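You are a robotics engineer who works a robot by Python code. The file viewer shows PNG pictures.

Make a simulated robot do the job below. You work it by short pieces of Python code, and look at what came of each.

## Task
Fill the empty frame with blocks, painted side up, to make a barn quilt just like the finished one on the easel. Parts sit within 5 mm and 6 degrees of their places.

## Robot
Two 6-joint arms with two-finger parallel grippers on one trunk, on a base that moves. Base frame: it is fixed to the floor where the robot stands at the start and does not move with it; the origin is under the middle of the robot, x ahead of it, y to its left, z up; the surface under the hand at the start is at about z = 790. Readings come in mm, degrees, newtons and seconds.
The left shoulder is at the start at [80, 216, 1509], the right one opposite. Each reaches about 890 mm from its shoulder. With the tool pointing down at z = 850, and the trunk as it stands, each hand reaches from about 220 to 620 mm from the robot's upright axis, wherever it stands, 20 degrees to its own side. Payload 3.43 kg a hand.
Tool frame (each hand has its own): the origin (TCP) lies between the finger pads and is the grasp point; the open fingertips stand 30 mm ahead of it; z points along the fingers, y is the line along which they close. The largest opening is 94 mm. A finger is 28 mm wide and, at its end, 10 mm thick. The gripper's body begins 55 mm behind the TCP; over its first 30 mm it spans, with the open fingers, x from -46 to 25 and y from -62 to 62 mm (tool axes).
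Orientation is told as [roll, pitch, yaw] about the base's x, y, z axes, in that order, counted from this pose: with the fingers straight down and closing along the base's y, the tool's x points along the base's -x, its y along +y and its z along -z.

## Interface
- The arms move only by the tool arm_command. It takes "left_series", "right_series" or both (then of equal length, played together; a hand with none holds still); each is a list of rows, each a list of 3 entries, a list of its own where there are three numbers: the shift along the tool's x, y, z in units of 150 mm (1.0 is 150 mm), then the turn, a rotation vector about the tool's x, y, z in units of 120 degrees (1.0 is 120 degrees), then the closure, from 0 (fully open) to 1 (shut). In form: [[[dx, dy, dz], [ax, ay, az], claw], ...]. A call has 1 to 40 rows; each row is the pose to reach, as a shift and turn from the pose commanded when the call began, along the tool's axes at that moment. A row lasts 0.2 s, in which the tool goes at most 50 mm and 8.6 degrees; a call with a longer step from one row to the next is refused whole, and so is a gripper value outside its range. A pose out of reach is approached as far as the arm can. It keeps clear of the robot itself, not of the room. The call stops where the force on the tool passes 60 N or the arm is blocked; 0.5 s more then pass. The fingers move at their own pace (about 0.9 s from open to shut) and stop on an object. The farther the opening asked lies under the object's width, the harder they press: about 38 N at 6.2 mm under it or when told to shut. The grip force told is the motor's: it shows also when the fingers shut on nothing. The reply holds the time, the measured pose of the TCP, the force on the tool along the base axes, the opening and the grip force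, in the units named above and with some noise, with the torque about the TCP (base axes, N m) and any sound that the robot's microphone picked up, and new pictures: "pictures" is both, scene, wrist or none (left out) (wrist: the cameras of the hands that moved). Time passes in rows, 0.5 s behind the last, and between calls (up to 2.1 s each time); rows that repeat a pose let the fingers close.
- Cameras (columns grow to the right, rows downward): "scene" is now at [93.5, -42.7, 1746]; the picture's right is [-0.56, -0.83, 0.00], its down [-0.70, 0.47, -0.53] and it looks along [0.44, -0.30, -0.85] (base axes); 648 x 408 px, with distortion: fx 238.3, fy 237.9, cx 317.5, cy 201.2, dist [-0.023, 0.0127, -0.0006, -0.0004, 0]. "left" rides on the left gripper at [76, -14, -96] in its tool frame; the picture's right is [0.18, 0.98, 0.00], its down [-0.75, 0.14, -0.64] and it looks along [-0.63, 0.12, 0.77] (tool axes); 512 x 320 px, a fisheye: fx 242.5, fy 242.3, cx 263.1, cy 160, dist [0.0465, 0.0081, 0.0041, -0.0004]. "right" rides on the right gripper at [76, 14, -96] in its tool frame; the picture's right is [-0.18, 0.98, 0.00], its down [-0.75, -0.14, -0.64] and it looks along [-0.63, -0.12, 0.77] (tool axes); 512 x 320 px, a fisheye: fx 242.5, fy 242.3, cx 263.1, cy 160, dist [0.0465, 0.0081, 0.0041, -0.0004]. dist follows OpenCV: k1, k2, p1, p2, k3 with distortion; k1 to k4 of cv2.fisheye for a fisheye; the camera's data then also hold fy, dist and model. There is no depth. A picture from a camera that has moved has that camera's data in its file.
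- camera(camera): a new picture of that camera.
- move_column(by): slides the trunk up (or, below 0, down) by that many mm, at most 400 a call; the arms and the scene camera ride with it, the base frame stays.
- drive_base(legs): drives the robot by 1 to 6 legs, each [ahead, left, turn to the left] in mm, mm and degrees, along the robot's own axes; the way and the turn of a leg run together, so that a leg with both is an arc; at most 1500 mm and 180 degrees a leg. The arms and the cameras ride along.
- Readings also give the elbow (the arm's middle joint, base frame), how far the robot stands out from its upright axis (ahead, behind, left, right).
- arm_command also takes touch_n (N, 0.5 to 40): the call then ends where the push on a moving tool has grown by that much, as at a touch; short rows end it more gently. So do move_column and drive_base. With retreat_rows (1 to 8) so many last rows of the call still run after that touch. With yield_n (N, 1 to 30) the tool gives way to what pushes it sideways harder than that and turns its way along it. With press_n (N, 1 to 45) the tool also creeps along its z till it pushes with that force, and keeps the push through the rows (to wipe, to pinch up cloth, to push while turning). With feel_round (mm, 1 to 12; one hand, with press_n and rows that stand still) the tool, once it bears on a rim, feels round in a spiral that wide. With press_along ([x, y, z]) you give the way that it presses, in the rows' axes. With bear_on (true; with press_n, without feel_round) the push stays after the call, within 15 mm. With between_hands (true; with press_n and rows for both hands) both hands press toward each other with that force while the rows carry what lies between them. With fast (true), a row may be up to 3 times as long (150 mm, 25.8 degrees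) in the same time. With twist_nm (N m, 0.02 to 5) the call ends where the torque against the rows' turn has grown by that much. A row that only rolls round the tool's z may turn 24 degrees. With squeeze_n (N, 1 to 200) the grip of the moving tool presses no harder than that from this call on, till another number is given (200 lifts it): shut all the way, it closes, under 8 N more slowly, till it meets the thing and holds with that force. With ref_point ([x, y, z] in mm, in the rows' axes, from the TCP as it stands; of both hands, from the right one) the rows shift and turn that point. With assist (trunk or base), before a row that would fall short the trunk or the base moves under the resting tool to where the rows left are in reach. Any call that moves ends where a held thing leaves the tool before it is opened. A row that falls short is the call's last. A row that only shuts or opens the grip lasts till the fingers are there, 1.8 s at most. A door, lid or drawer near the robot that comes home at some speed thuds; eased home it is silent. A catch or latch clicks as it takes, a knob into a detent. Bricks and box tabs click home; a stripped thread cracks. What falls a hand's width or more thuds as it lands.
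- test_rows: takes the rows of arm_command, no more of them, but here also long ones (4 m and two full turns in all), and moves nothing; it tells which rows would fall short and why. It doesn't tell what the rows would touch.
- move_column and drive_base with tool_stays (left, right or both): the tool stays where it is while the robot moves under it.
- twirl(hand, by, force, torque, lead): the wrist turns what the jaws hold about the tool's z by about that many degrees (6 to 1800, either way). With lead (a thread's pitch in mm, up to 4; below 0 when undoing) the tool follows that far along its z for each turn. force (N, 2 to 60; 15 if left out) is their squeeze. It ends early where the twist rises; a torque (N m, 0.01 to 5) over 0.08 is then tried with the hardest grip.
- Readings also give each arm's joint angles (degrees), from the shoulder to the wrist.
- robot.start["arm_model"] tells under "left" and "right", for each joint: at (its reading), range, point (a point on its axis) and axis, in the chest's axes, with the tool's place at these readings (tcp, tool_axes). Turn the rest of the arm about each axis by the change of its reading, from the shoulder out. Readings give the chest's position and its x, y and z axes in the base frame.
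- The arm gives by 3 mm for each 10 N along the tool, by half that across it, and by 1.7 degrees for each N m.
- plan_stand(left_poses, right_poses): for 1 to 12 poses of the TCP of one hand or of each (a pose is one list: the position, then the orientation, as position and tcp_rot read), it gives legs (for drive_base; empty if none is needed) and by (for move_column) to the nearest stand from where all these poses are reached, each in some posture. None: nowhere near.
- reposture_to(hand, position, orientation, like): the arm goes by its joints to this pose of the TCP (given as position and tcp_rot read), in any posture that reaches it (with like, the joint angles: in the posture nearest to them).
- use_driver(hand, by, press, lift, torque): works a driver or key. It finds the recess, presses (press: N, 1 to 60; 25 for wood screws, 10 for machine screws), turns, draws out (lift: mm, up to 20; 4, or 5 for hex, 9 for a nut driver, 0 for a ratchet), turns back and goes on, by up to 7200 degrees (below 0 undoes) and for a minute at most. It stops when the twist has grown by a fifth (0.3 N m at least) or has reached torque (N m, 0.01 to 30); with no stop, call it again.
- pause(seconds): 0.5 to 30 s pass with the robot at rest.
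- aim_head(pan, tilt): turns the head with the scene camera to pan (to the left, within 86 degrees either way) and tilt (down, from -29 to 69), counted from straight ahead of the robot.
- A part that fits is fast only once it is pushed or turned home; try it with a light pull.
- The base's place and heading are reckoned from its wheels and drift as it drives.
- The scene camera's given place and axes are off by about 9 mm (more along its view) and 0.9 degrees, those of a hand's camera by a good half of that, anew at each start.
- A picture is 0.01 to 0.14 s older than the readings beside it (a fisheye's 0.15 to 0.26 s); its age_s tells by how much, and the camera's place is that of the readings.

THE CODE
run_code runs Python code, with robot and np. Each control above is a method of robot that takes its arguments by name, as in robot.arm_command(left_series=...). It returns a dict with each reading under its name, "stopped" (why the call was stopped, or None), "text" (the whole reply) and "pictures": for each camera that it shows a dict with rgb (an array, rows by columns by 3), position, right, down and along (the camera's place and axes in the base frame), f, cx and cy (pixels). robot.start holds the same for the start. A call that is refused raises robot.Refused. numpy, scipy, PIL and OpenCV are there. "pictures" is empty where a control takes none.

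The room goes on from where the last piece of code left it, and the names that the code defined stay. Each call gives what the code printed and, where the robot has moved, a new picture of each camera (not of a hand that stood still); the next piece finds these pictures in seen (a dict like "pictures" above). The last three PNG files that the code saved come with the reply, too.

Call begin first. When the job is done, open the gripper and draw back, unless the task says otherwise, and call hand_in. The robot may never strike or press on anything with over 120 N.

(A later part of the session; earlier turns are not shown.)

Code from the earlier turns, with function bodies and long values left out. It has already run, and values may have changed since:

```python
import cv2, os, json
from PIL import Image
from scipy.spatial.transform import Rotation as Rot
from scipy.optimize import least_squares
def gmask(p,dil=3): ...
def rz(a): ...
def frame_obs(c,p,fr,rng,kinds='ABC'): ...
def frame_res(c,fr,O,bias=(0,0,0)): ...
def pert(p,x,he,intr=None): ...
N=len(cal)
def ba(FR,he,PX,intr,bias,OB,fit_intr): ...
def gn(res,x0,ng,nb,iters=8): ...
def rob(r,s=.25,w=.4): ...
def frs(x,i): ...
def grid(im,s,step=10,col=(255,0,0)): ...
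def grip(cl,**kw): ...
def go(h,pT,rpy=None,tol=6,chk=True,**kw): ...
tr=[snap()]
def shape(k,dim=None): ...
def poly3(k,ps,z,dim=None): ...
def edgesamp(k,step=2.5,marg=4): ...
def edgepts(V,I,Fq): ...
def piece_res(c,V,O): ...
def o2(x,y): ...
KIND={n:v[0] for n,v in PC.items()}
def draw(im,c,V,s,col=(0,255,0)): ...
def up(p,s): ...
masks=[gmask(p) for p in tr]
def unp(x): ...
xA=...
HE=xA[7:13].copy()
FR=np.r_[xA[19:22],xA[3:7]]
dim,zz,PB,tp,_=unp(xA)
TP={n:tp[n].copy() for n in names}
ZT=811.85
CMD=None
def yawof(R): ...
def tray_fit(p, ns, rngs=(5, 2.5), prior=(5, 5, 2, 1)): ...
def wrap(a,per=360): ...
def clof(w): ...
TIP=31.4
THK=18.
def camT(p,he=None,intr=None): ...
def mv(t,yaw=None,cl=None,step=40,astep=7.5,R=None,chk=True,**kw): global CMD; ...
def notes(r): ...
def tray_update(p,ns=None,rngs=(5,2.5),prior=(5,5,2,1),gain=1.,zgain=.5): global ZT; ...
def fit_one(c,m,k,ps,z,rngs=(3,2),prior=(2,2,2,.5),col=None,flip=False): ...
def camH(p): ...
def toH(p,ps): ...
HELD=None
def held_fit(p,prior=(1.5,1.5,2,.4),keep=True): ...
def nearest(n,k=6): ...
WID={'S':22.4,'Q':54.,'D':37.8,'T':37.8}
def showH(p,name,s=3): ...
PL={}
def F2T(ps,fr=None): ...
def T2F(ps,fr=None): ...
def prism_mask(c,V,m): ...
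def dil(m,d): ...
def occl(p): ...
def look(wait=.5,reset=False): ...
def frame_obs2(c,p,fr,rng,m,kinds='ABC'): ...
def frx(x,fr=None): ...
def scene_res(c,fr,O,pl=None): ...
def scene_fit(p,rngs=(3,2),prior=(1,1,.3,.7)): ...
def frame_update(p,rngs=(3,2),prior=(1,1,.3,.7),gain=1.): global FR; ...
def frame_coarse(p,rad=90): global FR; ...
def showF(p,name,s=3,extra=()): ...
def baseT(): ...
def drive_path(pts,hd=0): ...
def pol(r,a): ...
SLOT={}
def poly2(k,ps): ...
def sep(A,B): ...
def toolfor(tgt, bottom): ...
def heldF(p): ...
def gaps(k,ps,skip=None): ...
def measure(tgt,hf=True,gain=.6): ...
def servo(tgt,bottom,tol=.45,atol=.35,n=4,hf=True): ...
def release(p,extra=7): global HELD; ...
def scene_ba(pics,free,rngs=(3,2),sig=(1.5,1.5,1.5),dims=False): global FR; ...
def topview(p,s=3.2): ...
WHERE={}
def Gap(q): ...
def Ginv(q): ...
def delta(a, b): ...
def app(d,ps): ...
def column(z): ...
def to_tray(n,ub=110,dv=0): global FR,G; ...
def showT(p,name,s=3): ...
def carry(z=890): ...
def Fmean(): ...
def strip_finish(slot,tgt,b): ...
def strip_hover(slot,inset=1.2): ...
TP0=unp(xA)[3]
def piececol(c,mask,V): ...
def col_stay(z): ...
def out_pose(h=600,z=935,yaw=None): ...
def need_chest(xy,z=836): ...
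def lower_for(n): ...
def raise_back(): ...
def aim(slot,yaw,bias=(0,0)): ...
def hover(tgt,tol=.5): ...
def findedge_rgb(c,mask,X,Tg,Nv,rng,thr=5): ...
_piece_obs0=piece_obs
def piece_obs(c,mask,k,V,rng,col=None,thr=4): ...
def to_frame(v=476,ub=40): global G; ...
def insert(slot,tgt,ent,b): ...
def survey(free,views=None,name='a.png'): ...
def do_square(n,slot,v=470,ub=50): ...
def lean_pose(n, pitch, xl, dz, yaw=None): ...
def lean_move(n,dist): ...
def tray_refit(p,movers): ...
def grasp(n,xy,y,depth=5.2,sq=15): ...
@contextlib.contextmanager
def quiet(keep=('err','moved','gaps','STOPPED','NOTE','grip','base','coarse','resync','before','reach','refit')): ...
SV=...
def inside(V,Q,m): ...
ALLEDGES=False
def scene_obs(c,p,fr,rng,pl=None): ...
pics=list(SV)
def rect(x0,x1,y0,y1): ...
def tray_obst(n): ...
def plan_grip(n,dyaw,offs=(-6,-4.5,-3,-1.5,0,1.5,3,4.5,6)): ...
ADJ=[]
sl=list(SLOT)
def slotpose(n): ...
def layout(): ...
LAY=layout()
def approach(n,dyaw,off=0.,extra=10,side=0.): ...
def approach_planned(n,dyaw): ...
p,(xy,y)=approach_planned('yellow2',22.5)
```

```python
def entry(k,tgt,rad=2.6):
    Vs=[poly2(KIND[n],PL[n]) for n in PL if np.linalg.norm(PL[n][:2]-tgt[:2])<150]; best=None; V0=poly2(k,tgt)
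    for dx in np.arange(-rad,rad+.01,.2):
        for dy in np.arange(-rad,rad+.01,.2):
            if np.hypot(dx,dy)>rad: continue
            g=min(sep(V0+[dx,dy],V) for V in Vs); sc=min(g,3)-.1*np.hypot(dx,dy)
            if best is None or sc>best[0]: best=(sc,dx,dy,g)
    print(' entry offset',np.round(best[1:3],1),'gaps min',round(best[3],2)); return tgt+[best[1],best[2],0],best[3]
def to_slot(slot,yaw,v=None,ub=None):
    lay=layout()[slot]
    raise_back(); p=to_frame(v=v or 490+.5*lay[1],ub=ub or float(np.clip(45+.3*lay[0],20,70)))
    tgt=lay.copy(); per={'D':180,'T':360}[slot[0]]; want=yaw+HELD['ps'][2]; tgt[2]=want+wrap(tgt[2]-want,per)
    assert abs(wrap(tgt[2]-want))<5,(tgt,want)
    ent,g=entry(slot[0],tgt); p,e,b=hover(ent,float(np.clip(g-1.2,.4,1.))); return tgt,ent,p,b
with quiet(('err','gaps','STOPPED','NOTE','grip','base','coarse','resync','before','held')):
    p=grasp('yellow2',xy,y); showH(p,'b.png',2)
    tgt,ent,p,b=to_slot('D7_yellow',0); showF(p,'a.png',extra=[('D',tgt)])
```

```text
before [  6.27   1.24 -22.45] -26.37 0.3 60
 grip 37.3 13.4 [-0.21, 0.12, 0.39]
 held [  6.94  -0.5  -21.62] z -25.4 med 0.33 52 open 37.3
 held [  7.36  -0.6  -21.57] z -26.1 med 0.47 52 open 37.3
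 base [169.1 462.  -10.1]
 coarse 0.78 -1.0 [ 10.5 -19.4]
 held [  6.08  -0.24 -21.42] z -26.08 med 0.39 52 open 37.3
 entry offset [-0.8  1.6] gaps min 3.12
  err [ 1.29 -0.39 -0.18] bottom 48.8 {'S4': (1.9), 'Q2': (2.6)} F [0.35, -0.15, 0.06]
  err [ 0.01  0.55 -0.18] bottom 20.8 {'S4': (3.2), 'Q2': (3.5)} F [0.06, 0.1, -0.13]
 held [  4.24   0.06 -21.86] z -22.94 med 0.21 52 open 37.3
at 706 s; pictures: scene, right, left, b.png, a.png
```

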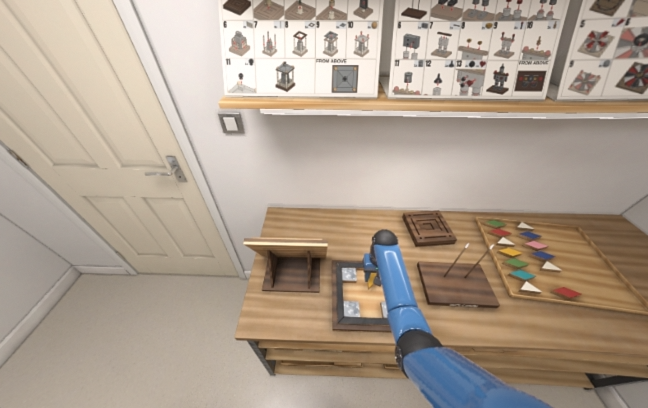

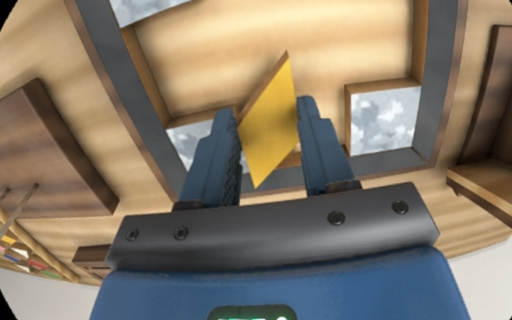

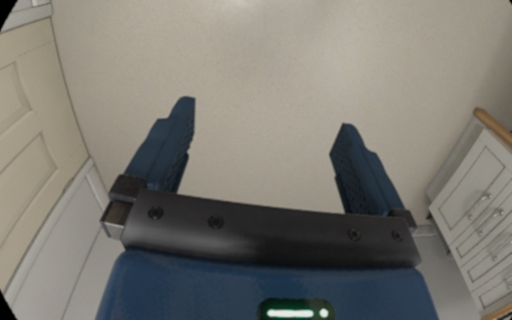

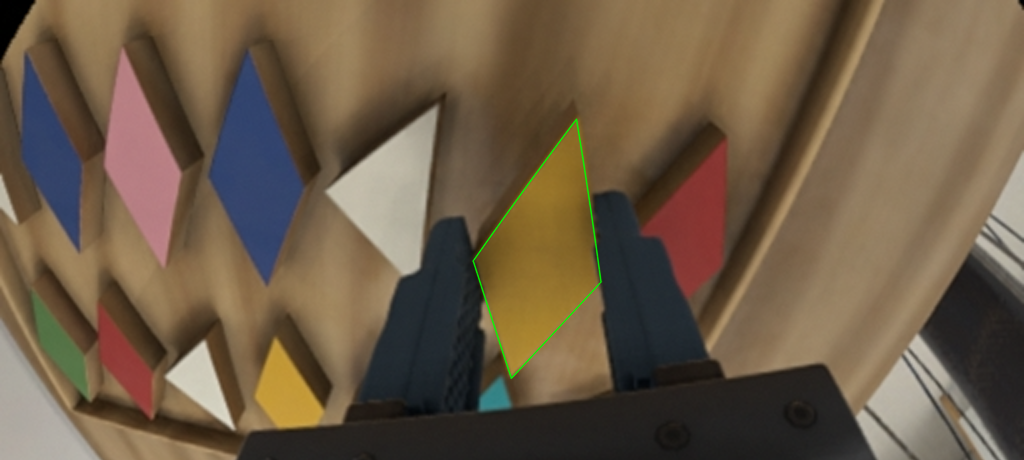

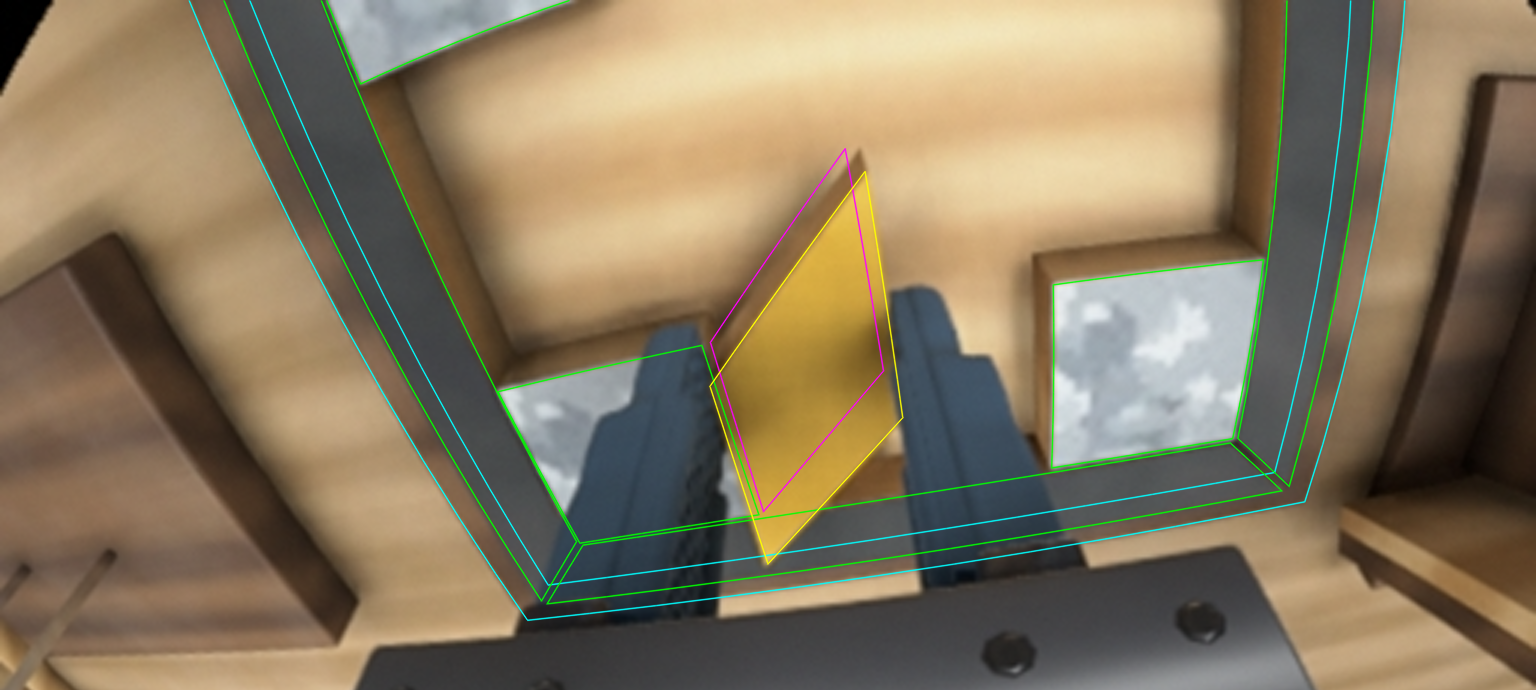

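```python
def obs_rgb(c,mask,k,V,rng):
    I,Fq=edgesamp(k,2.5); X,Tg,Nv=edgepts(V,I,Fq); uv,n,ok,gm=findedge_rgb(c,mask,X,Tg,Nv,rng)
    return (I[ok],Fq[ok],uv[ok],n[ok]) if ok.sum()>=6 else None
rr={}
for i,q in enumerate(tr):
    c=pert(q,unp(xA)[4][N+i],HE)
    for n in TP0:
        if KIND[n] in 'DT':
            V=poly3(KIND[n],TP0[n],811.85); O=obs_rgb(c,masks[i],KIND[n],V,2)
            if O is not None and len(O[0])>55: rr.setdefault(n.rstrip('1234'),[]).append(piece_res(c,V,O).mean())
print({k:(round(float(np.mean(v)),2),round(float(np.std(v)),2),len(v)) for k,v in rr.items()})
def V6(k,x):
    V=np.c_[shape(k),np.zeros(len(shape(k)))]; return V@(Rot.from_euler('xy',x[4:6],degrees=True).as_matrix()@rz(x[2])).T+[x[0],x[1],x[3]]
def fit6(p,k,x0,bias,prior=(3,3,3,3,5,5),f=obs_rgb):
    c=camH(p); m=gmask(p,1); x=np.array(x0,float)
    for rng in (3,2,2):
        O=f(c,m,k,V6(k,x),rng); s=least_squares(lambda x:np.r_[rob(piece_res(c,V6(k,x),O)+bias,.2,.5),(x-x0)/np.array(prior)],x); x=s.x
    r=piece_res(c,V6(k,x),O)+bias
    return x,np.sqrt(np.diag(np.linalg.inv(s.jac.T@s.jac))),[(int(i),round(float(np.median(r[O[0]==i])),2),round(float(r[O[0]==i].std()),2),int((O[0]==i).sum())) for i in np.unique(O[0])]
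x0=np.r_[HELD['ps'],HELD['z'],0,0]
for pr in ((3,3,3,3,5,5),(3,3,3,3,.01,.01),(3,3,3,.01,5,5),(3,3,3,.01,.01,.01)):
    x,sd,rs=fit6(p,'D',x0,.2,pr); print(x.round(2),sd.round(2),rs)
im=cv2.resize(p['rgb'][35:200,210:325],None,fx=7,fy=7,interpolation=cv2.INTER_CUBIC); Image.fromarray(im).save('a.png')
```

```text
{'T': (-0.25, 0.05, 15), 'red': (-0.16, 0.06, 4), 'yellow': (-0.2, 0.02, 10), 'blue': (-0.09, 0.05, 9), 'teal': (-0.14, 0.05, 3), 'green': (-0.17, 0.04, 6), 'pink': (-0.19, 0.01, 4)}
[  6.51  -0.29 -22.06 -26.56   0.39  -1.56] [0.49 0.08 0.2  0.99 0.91 1.23] [(0, -0.01, 0.08, 18), (1, 0.01, 0.2, 8), (2, -0.01, 0.08, 18), (3, -0.0, 0.08, 11)]
[  5.9   -0.25 -21.83 -25.24  -0.    -0.  ] [0.19 0.08 0.09 0.27 0.01 0.01] [(0, -0.02, 0.09, 18), (1, 0.02, 0.23, 7), (2, 0.0, 0.05, 17), (3, -0.03, 0.17, 11)]
[  6.28  -0.27 -22.   -26.08   0.07  -1.05] [0.1  0.07 0.1  0.01 0.75 0.31] [(0, -0.01, 0.1, 18), (1, 0.03, 0.2, 8), (2, -0.0, 0.07, 18), (3, -0.01, 0.09, 11)]
[  6.4   -0.34 -21.77 -26.08  -0.    -0.  ] [0.11 0.08 0.1  0.01 0.01 0.01] [(0, -0.2, 0.11, 18), (1, -0.27, 0.23, 7), (2, -0.09, 0.08, 17), (3, -0.27, 0.18, 11)]
at 706 s; pictures: a.png
```

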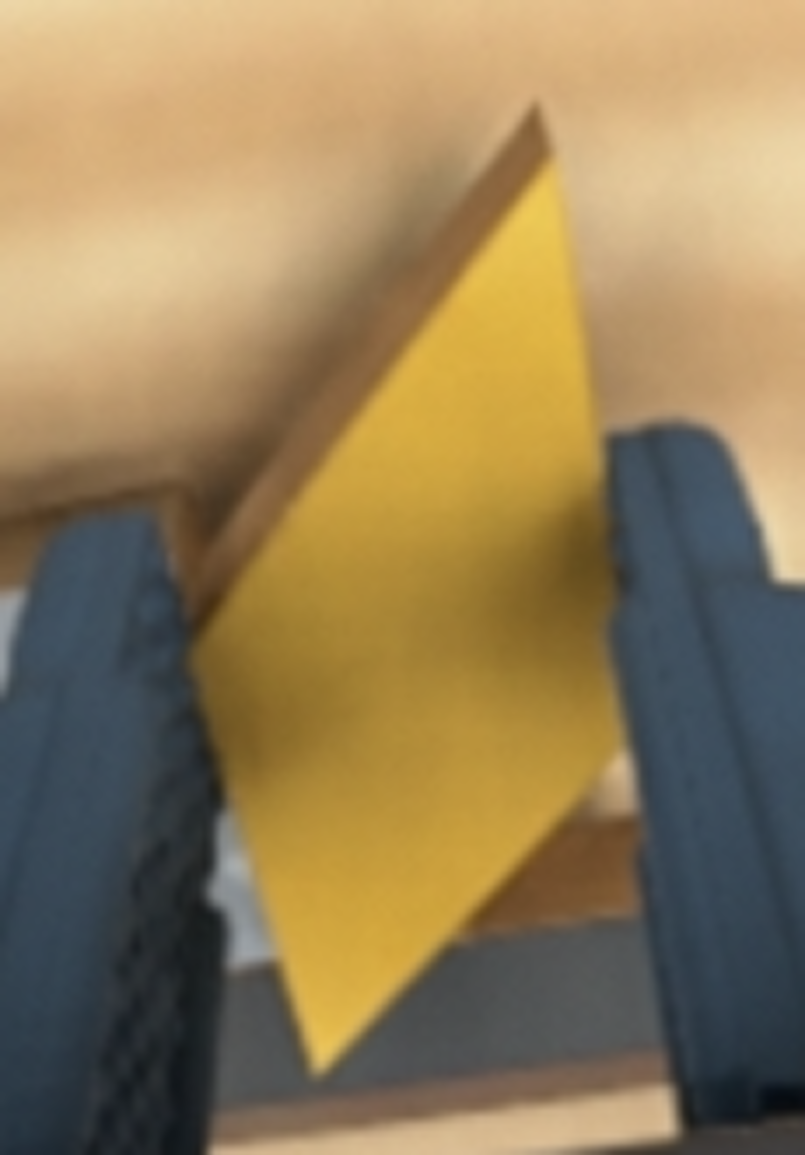

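```python
def piece_obs(c,mask,k,V,rng,col=None,thr=4):
    if rng<=3.1 and k!='S': return obs_rgb(c,mask,k,V,rng)
    return _piece_obs0(c,mask,k,V,rng,col,thr)
PB['D']=.16; PB['T']=.25; ZC=.4
HELD['z']=-25.8; held_fit(p,prior=(1.5,1.5,2,.05))
with quiet():
    p,e,b=servo(ent,21,1.,.45,n=2,hf=False)
    n=insert('D7_yellow',tgt,ent,b); SV=survey([n])
```

```text
held [  6.22  -0.31 -21.8 ] z -25.79 med 0.13 52 open 37.3
  err [ 0.09  0.45 -0.54] bottom 21.3 {'S4': (3.2), 'Q2': (3.1)} F [0.27, 0.14, -0.34]
  err [ 0.43 -0.52  0.02] bottom 20.8 {'S4': (2.7), 'Q2': (2.6)} F [-0.23, -0.08, -0.07]
  err [ 1.04 -0.08 -0.1 ] bottom 13.9 {'S4': (2.1), 'Q2': (2.9)} F [0.27, -0.05, -0.1]
  err [ 0.09  1.55 -0.09] bottom 6.4 {'S4': (2.3), 'Q2': (3.0)} F [0.19, 0.04, 0.02]
  err [-1.13 -0.11 -0.02] bottom 6.0 {'S4': (3.5), 'Q2': (1.4)} F [0.58, 0.04, 0.58]
  err [-1.13 -0.11 -0.05] bottom 6.0 {'S4': (3.5), 'Q2': (1.4)} F [-0.12, -0.23, 1.16]
  err [-0.51 -0.05 -0.14] bottom 6.1 {'S4': (2.9), 'Q2': (1.4)} F [-0.76, 0.51, 0.73]
  err [ 0.63 -0.06  0.17] bottom 6.6 {'S4': (1.7), 'Q2': (1.6)} F [0.14, 0.06, 0.08]
 yellow2 D7_yellow  moved [0.26 0.26 0.38] off slot [0.92 0.02 0.48] sd [0.25 0.2  0.26] pts 107
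   gaps {'S4': 1.3, 'Q2': 2.1}
at 726 s; pictures: scene, right, a.png
```

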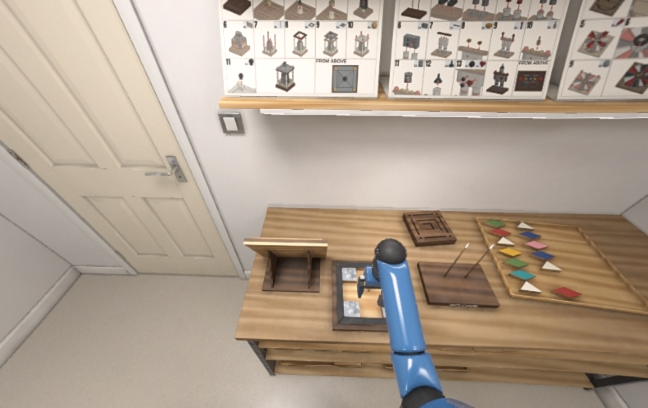

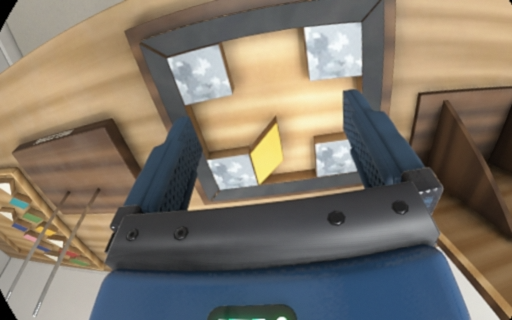

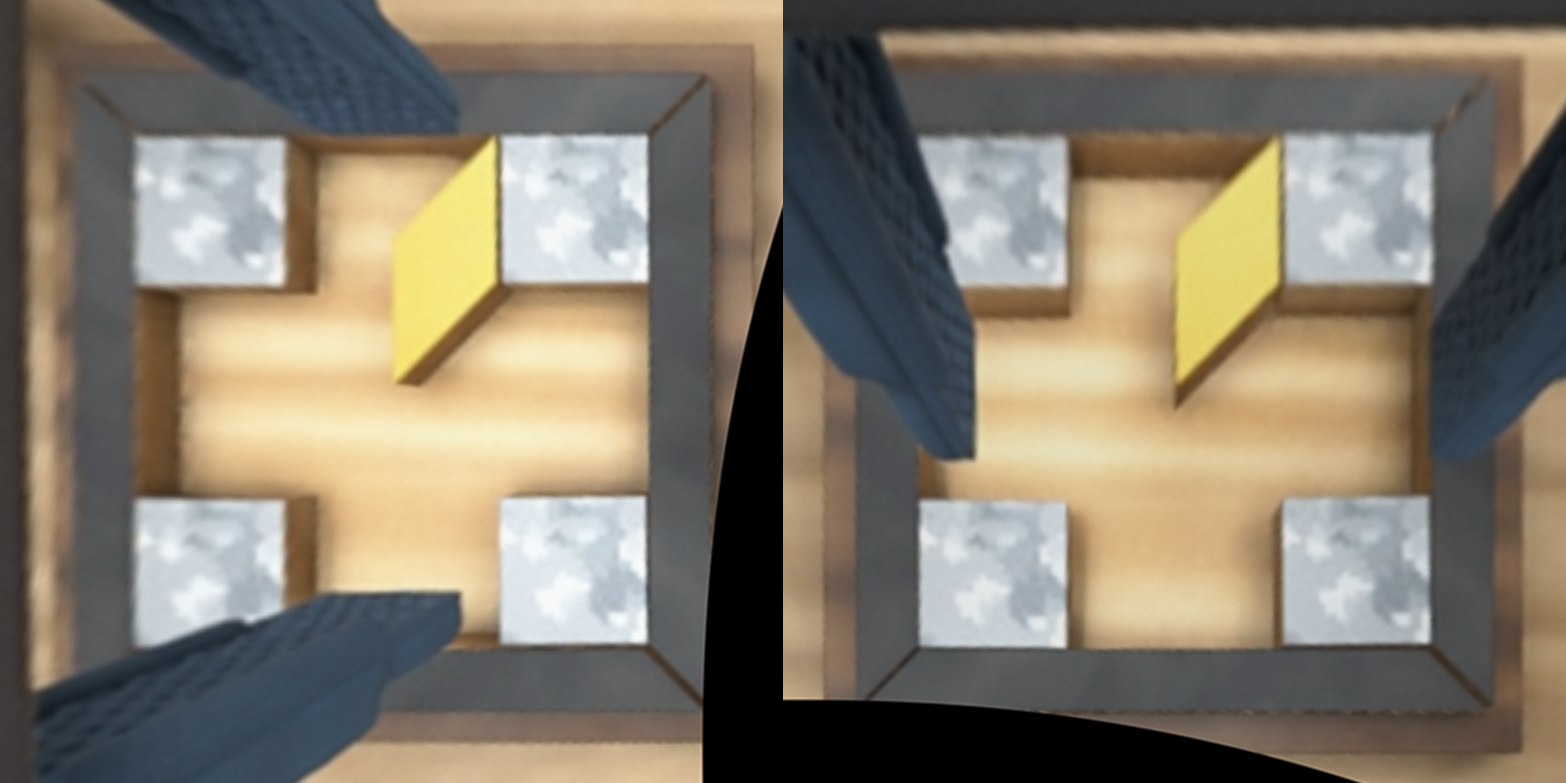

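```python
def servo(tgt,bottom,tol=.45,atol=.35,n=4,hf=True):
    for i in range(n+1):
        p,e,b=measure(tgt,hf); rl=1+.25*max(0,i-3)
        if (np.linalg.norm(e[:2])<tol*rl and abs(e[2])<atol*rl and b>bottom-.9) or i==n: break
        d=-rz(FR[2])[:2,:2]@e[:2]; da=-e[2]*(abs(e[2])>.15); y=yawof(CMD[1])
        d=d-(rz(y+da)[:2,:2]-rz(y)[:2,:2])@HELD['ps'][:2]
        mv(CMD[0]+np.r_[d*.75,(bottom-b)*.7 if abs(bottom-b)>.6 else 0],y+da*.8)
    return p,e,b
def hover(tgt,tol=.5):
    t,y=toolfor(tgt,50); mv(t,y,step=30); measure(tgt,False)
    t,y=toolfor(tgt,21); mv(t,y,step=15); p,e,b=servo(tgt,21,tol,.45,n=7,hf=False); held_fit(p,keep=False,prior=(1,1,1,.05)); return p,e,b
def insert(slot,tgt,ent,b):
    dep=TIP+HELD['z']; fin=dep+1.7
    r=mv(CMD[0]+[0,0,14-b],step=1.5,touch_n=2); p,e,b=measure(ent,False)
    ps,z,med,cnt=held_fit(p,keep=False,prior=(1,1,1,.05))
    if r['stopped'] or np.abs(ps-HELD['ps']).max()>1.0 or med>.45: showF(p,'a.png'); raise RuntimeError('met something')
    r=mv(CMD[0]+[0,0,fin-b],step=1.5,touch_n=2.5)
    if r['stopped']: mv(CMD[0]+[0,0,1.])
    p,e,b=servo(tgt,fin,.42,.35,n=7,hf=False)
    if b>fin+2.5: showF(p,'a.png'); raise RuntimeError('stuck high')
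    if Fmean()[2]>1.0: mv(CMD[0]+[0,0,.7]); p,e,b=measure(tgt,False)
    WHERE[HELD['n']]=slot; n=release(p); mv(CMD[0]+[0,0,20]); return n
def nbrs(n):
    V=poly2(KIND[n],PL[n]); return [m for m in PL if m!=n and KIND[m]!='S' and any({a,b_}=={WHERE[n],WHERE[m]} for a,_,b_,_ in ADJ)]
def do_diamond(n,slot,dyaw,yaw):
    p,(xy,y)=approach_planned(n,dyaw); p=grasp(n,xy,y); showH(p,'b.png',1.5)
    tgt,ent,p,b=to_slot(slot,yaw); showF(p,'c.png',2,extra=[('D',tgt)])
    n=insert(slot,tgt,ent,b); return survey(nbrs(n)+[n])
KEEP=('  err','moved','gaps','STOPPED','NOTE','grip','coarse','resync','before','reach','refit','held')
with quiet(KEEP):
    to_tray('red1',ub=90); SV=do_diamond('red1','D6_red',-22.5,90)
```

```text
base [  88.5 -249.7  -10.3]
 tray shift [1.87 9.31 0.59 0.19] med 0.09 255
 grip plan {'off': 6, 'side': np.float64(-2.0), 'extra': np.float64(6.0), 'clear': np.float64(0.9), 'by': ('rim_near', 'rim_near')}

Traceback (most recent call last):
  File "code62", line 32, in <module>
    to_tray('red1',ub=90); SV=do_diamond('red1','D6_red',-22.5,90)
                              ~~~~~~~~~~^^^^^^^^^^^^^^^^^^^^^^^^^^
  File "code62", line 27, in do_diamond
    p,(xy,y)=approach_planned(n,dyaw); p=grasp(n,xy,y); showH(p,'b.png',1.5)
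             ~~~~~~~~~~~~~~~~^^^^^^^^
  File "code58", line 31, in approach_planned
    if g['clear']<1.8: raise RuntimeError('no finger room')
                       ^^^^^^^^^^^^^^^^^^^^^^^^^^^^^^^^^^^^
RuntimeError: no finger room
at 734 s; pictures: scene, right, left
```

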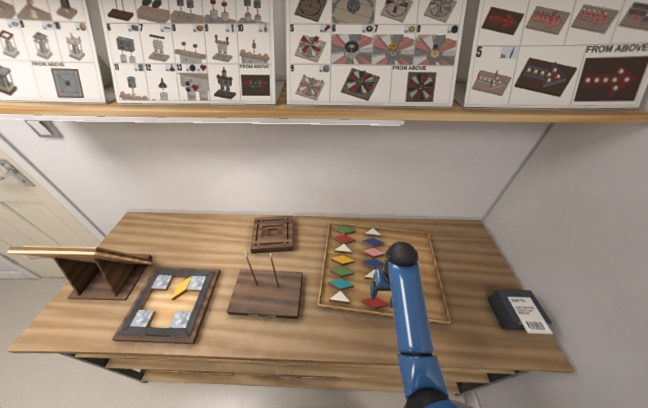

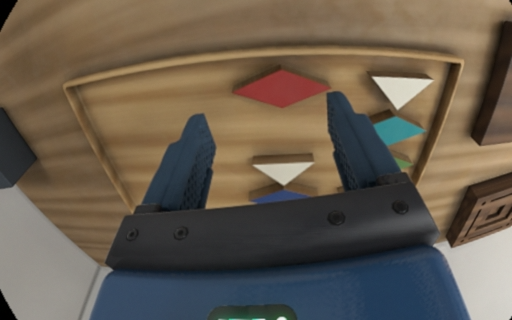

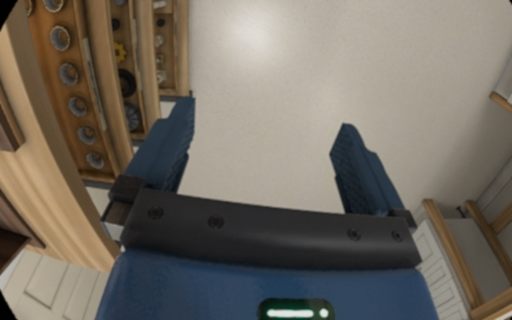

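```python
def tray_obst(n):
    ob={m:poly2(KIND[m],TP[m]) for m in TP if m!=n and np.linalg.norm(TP[m][:2]-TP[n][:2])<130}
    Rk=rz(TP['pink'][2]-90)[:2,:2]; o=TP['pink'][:2]
    ob['rim_near']=rect(-256,-250.5,-260,200)@Rk.T+o; ob['rim_far']=rect(142.5,148,-260,200)@Rk.T+o; ob['rim_left']=rect(-256,148,189,195)@Rk.T+o
    return ob
with quiet(KEEP):
    SV=do_diamond('red1','D6_red',-22.5,90)
```

```text
grip plan {'off': 4.5, 'side': (-1.5), 'extra': (7.0), 'clear': (1.9), 'by': ('rim_near', 'rim_near')}
 before [-4.94  1.32 22.29] -26.76 0.13 67
 grip 37.2 13.7 [-0.33, -0.25, 0.77]
 held [-5.37 -0.47 22.39] z -26.76 med 0.04 47 open 37.2
 held [-5.31 -0.68 22.21] z -27.16 med 0.1 49 open 37.2
 coarse 0.86 -2.0 [  2.9 -19.1]
 held [-5.3  -0.58 22.35] z -27.16 med 0.06 48 open 37.2
 entry offset [-2.4  0.2] gaps min 2.9
  err [0.98 1.83 0.26] bottom 48.1 {'Q2': (2.6), 'yellow2': (1.2)} F [-0.35, 0.69, -0.09]
  err [0.12 1.11 0.24] bottom 20.7 {'Q2': (3.5), 'yellow2': (2.3)} F [0.13, -0.06, -0.38]
  err [ 0.04 -0.42 -0.26] bottom 20.1 {'S2': (2.4), 'Q2': (3.5), 'yellow2': (3.1)} F [-0.1, 0.07, -0.62]
 held [-5.13 -0.56 22.32] z -27.16 med 0.05 48 open 37.2
  err [-0.17 -0.19 -0.27] bottom 14.6 {'S2': (2.6), 'Q2': (3.7), 'yellow2': (3.1)} F [-0.2, -0.04, -0.41]
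 held [-5.86 -1.29 22.26] z -27.16 med 0.08 50 open 37.2
  err [-3.14 -0.59 -0.28] bottom 5.9 {'S2': (2.0), 'yellow2': (3.9)} F [0.05, -0.23, -0.28]
  err [-0.13 -0.47 -0.28] bottom 6.3 {'S2': (2.1), 'Q2': (1.3), 'yellow2': (1.7)} F [-0.42, 0.34, -0.52]
  err [0.34 0.82 0.14] bottom 5.5 {'S2': (3.6), 'Q2': (0.9), 'yellow2': (0.7)} F [-0.13, 0.23, -0.03]
  err [ 0.56 -0.2   0.13] bottom 5.2 {'S2': (2.5), 'Q2': (0.6), 'yellow2': (1.3)} F [0.0, -0.2, -0.25]
  err [-0.48 -0.13  0.13] bottom 5.9 {'S2': (2.6), 'Q2': (1.7), 'yellow2': (2.0)} F [0.13, 0.13, -0.39]
resync [-2.2  3.  -1.7]
 Q2      Q_fr       moved [ 0.58 -0.58 -0.32] off slot [ 0.72 -1.08  0.28] sd [0.14 0.16 0.34] pts 144
 yellow2 D7_yellow  moved [ 0.31 -0.17 -0.13] off slot [ 1.23 -0.15  0.35] sd [0.25 0.21 0.26] pts 107
 red1    D6_red     moved [-0.14 -0.4   0.19] off slot [-0.4  -0.06  0.55] sd [0.23 0.41 0.41] pts 72
   gaps {'S2': 2.3, 'Q2': 2.3, 'yellow2': 2.5}
at 779 s; pictures: scene, right, left, b.png, c.png, a.png
```

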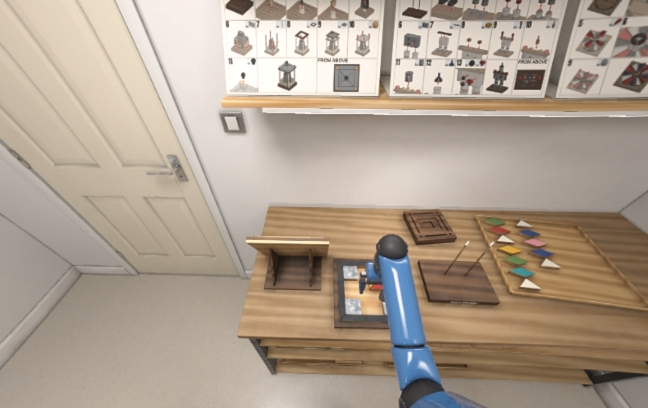

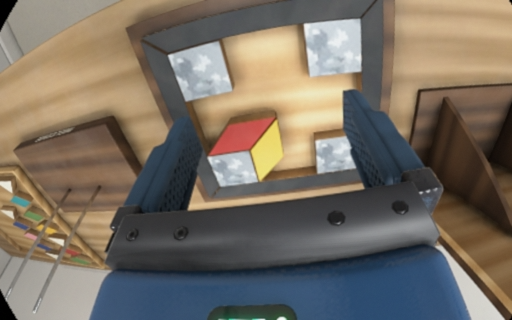

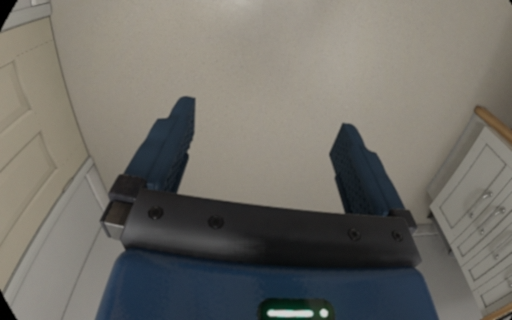

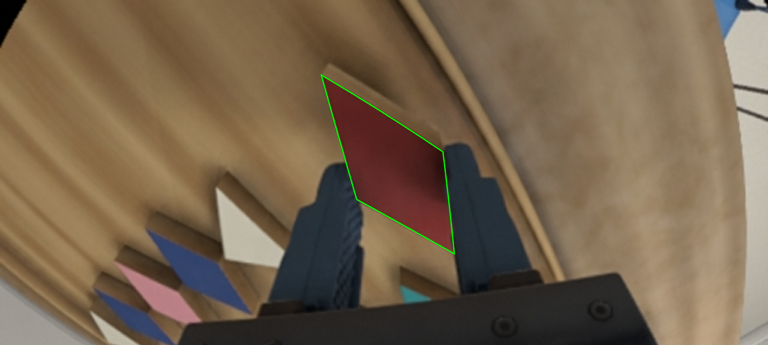

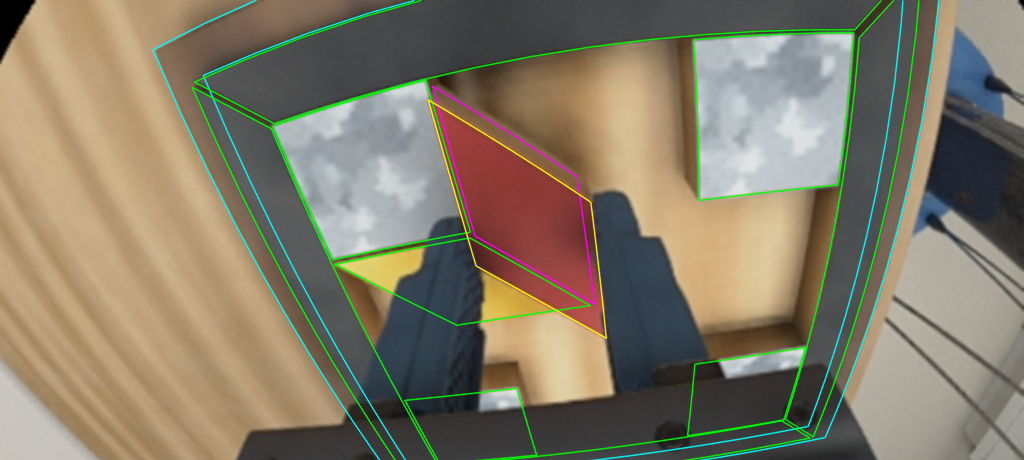

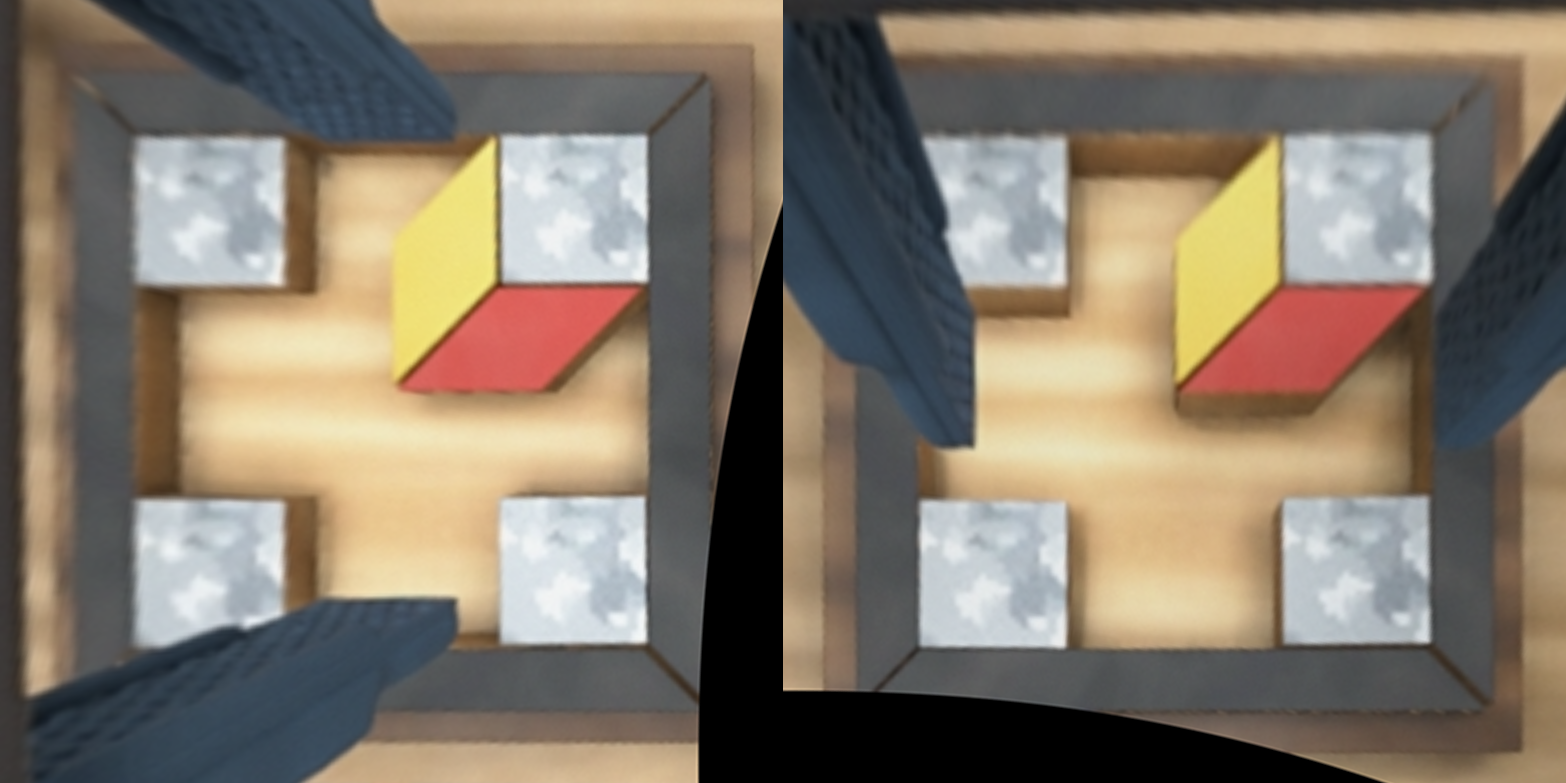

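```python
KEEP=('  err','moved','gaps','STOPPED','NOTE','grip','coarse','resync','reach','refit')
with quiet(KEEP):
    to_tray('yellow1',ub=115); lower_for('yellow1'); SV=do_diamond('yellow1','D3_yellow',22.5,0)
```

```text
reach 571 1384.0121292874273
 grip plan {'off': -6, 'side': (-0.5), 'extra': (6.0), 'clear': (2.5), 'by': ('green1', 'T2')}
 grip 37.3 13.7 [-0.56, -0.17, 0.52]
 coarse 0.84 -1.0 [  4.9 -19.5]
 entry offset [ 0.  -0.6] gaps min 2.04
  err [-0.98 -1.67 -0.09] bottom 49.8 {'S3': (1.3), 'Q4': (3.7), 'red1': (2.8)} F [0.28, 0.12, 0.01]
  err [-0.71 -0.35 -0.15] bottom 20.4 {'S3': (1.6), 'Q4': (2.4), 'yellow2': (3.3), 'red1': (2.5)} F [-0.04, -0.19, 0.01]
  err [-0.35 -0.13 -0.15] bottom 14.7 {'S3': (2.0), 'Q4': (2.2), 'yellow2': (2.9), 'red1': (2.1)} F [-0.55, 0.18, -0.49]
  err [-0.05  0.53 -0.13] bottom 6.7 {'S3': (2.3), 'Q4': (0.9), 'yellow2': (2.4), 'red1': (3.2)} F [-0.21, 0.28, -0.45]
  err [ 0.3  -0.34 -0.15] bottom 6.0 {'S3': (2.6), 'Q4': (1.8), 'yellow2': (2.2), 'red1': (2.3)} F [0.21, -0.29, -0.12]
  err [ 0.24 -0.3  -0.15] bottom 6.0 {'S3': (2.6), 'Q4': (1.8), 'yellow2': (2.2), 'red1': (2.4)} F [-0.25, 0.19, -0.34]
 Q4      Q_nl       moved [-0.1   0.26  0.05] off slot [-0.49  0.45 -0.36] sd [0.16 0.16 0.37] pts 120
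 yellow1 D3_yellow  moved [-1.08 -0.08  0.11] off slot [-0.84 -0.27 -0.17] sd [0.23 0.18 0.26] pts 95
   gaps {'S3': 1.4, 'Q4': 2.1, 'yellow2': 2.9, 'red1': 2.6}
at 839 s; pictures: scene, right, left, b.png, c.png, a.png
```

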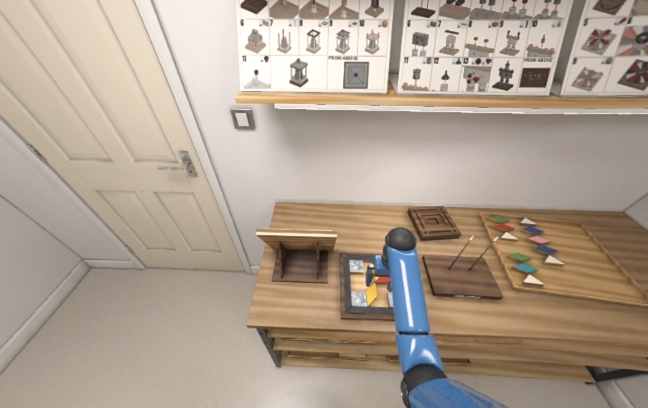

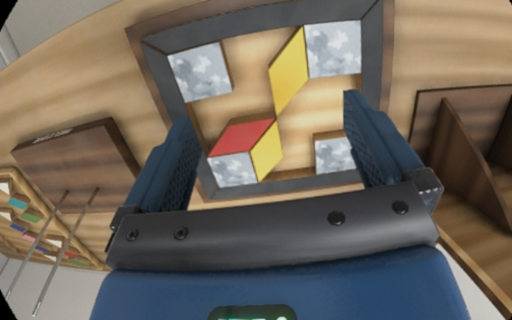

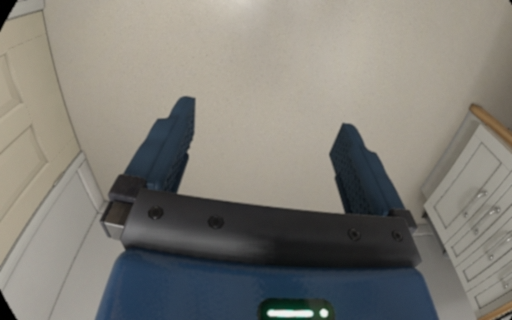

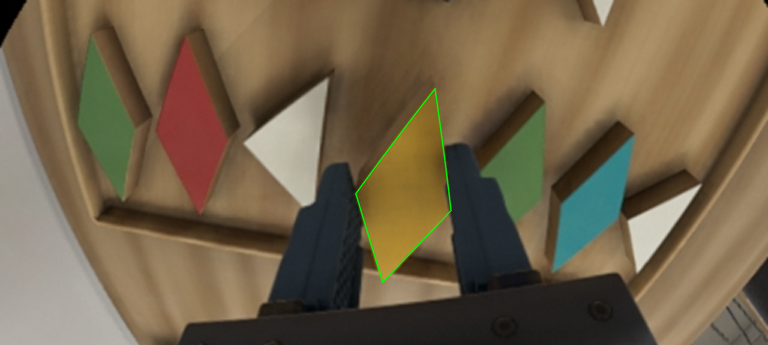

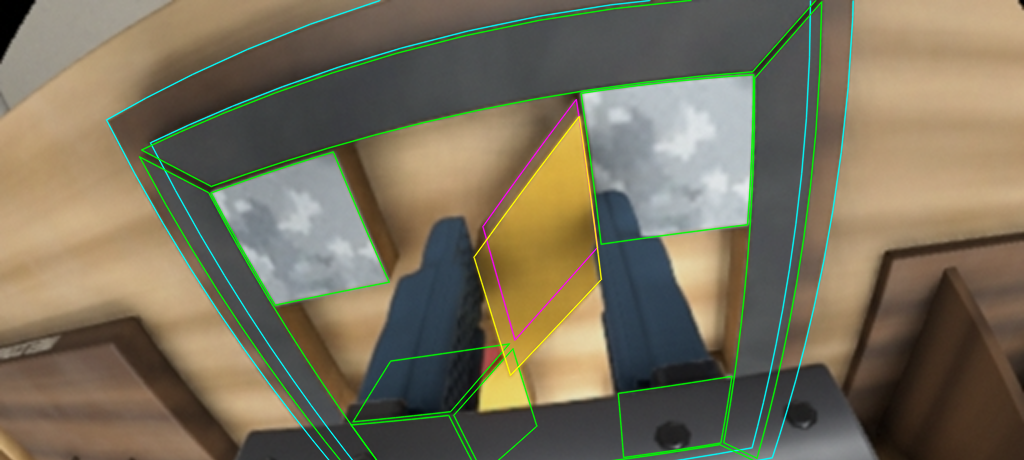

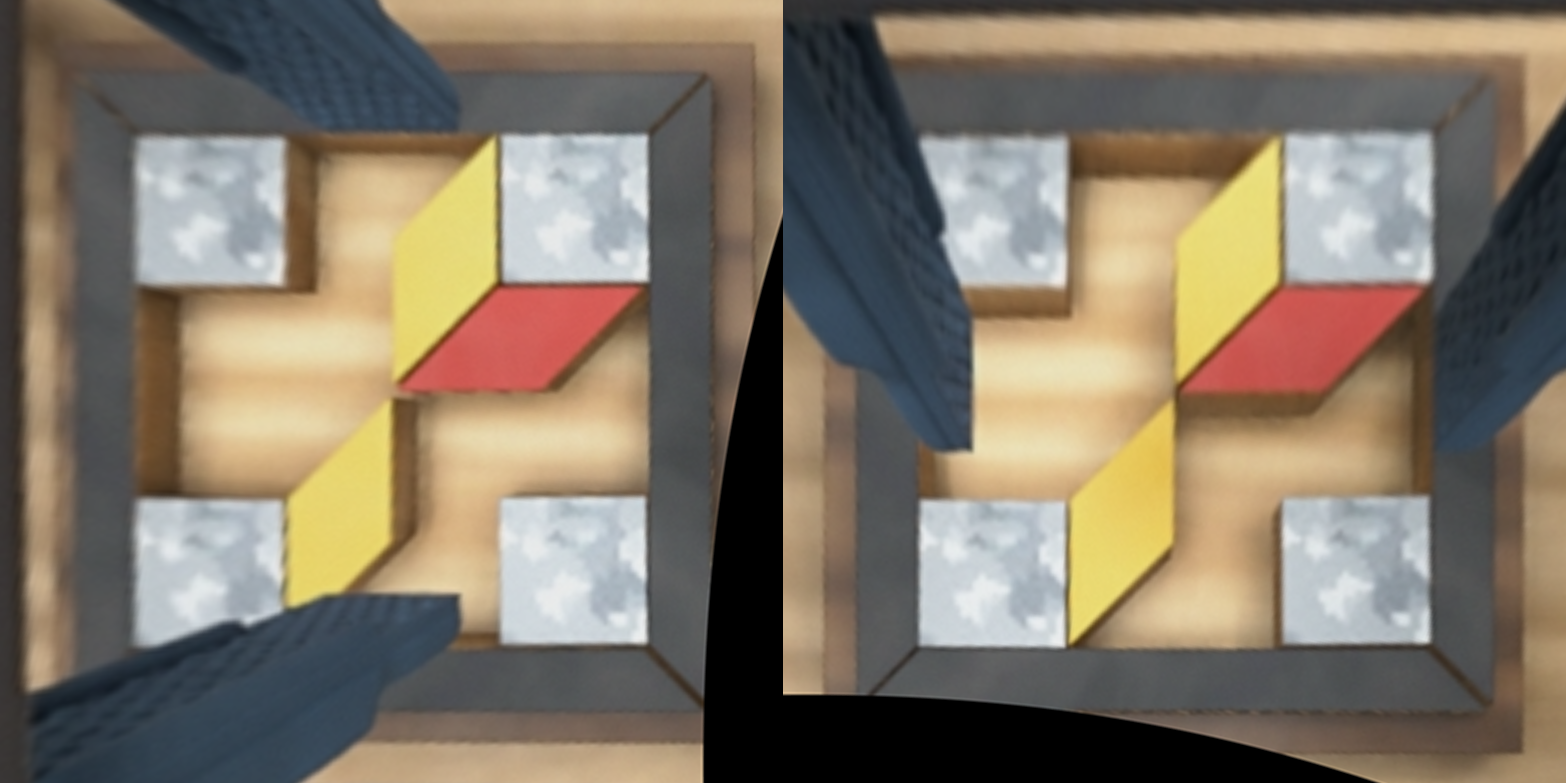

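```python
with quiet(KEEP):
    to_tray('green1',ub=110); lower_for('green1'); SV=do_diamond('green1','D5_green',-22.5,45)
```

```text
reach 531 1428
 grip plan {'off': 6, 'side': (-1.0), 'extra': (8.0), 'clear': (2.6), 'by': ('teal', 'rim_left')}
 grip 37.3 12.4 [-0.09, 0.23, 1.05]
 coarse 0.78 -2.0 [ 13.4 -24.1]
 entry offset [0. 0.] gaps min 1.0
  err [0.97 0.22 0.05] bottom 49.1 {'S2': (2.5), 'Q3': (2.0), 'yellow2': (3.1), 'red1': (0.1), 'yellow1': (3.0)} F [-0.2, 0.43, -0.51]
  err [-0.18 -0.69  0.03] bottom 20.0 {'S2': (1.6), 'Q3': (0.8), 'red1': (1.2), 'yellow1': (2.8)} F [0.27, -0.14, -0.29]
  err [-0.02 -0.69  0.02] bottom 20.6 {'S2': (1.6), 'Q3': (1.0), 'red1': (1.0), 'yellow1': (2.9)} F [0.36, 0.2, -0.33]
  err [0.23 0.46 0.01] bottom 20.9 {'S2': (2.8), 'Q3': (1.2), 'yellow2': (3.8), 'red1': (0.8), 'yellow1': (2.3)} F [-0.11, 0.07, -0.21]
  err [0.19 0.44 0.01] bottom 20.9 {'S2': (2.8), 'Q3': (1.2), 'yellow2': (3.8), 'red1': (0.8), 'yellow1': (2.3)} F [-0.36, 0.16, -0.27]
  err [ 0.01 -0.58  0.  ] bottom 21.0 {'S2': (1.8), 'Q3': (1.0), 'red1': (1.0), 'yellow1': (2.9)} F [0.01, -0.56, 0.11]
  err [-0.13  0.65 -0.  ] bottom 20.4 {'S2': (3.0), 'Q3': (0.9), 'red1': (1.1), 'yellow1': (1.9)} F [0.36, -0.12, 0.05]
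  err [ 0.07 -0.43  0.02] bottom 20.2 {'S2': (1.9), 'Q3': (1.1), 'red1': (0.9), 'yellow1': (2.8)} F [0.07, -0.13, -0.31]
  err [-0.11 -0.92  0.01] bottom 13.7 {'S2': (1.4), 'Q3': (0.9), 'red1': (1.1), 'yellow1': (3.0)} F [-0.05, 0.14, 0.14]
  err [-0.39 -0.69  0.04] bottom 7.9 {'S2': (1.6), 'Q3': (0.6), 'red1': (1.4), 'yellow1': (2.6)} F [0.16, 0.15, -0.25]
  err [-0.78  0.47 -0.03] bottom 7.1 {'S2': (2.8), 'Q3': (0.2), 'red1': (1.7), 'yellow1': (1.6)} F [-0.59, 0.0, 0.04]
  err [-0.71  0.47 -0.03] bottom 7.1 {'S2': (2.8), 'Q3': (0.3), 'red1': (1.7), 'yellow1': (1.7)} F [0.24, -0.36, -0.27]
  err [ 0.82 -0.53  0.04] bottom 6.9 {'S2': (1.8), 'Q3': (1.8), 'yellow2': (3.2), 'red1': (0.2), 'yellow1': (3.4)} F [-0.13, 0.04, -0.27]
  err [ 0.97 -0.49  0.03] bottom 6.6 {'S2': (1.8), 'Q3': (2.0), 'yellow2': (3.1), 'red1': (0.1), 'yellow1': (3.5)} F [0.26, -0.14, 0.15]
  err [ 0.21 -0.46  0.04] bottom 6.3 {'S2': (1.9), 'Q3': (1.2), 'yellow2': (3.8), 'red1': (0.8), 'yellow1': (2.9)} F [-0.24, -0.4, -0.06]
 Q3      Q_nr       moved [-0.84  0.11 -0.2 ] off slot [-0.16 -0.23  0.32] sd [0.13 0.13 0.3 ] pts 144
 red1    D6_red     moved [ 0.05  0.05 -0.24] off slot [-0.35 -0.01  0.3 ] sd [1.08 1.07 0.52] pts 36
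 green1  D5_green   moved [-0.45  0.45 -0.2 ] off slot [-0.22  0.07  0.3 ] sd [1.06 1.07 0.25] pts 72
   gaps {'S2': 2.4, 'Q3': 1.6, 'red1': 1.4, 'yellow1': 2.4}
at 895 s; pictures: scene, right, left, b.png, c.png, a.png
```

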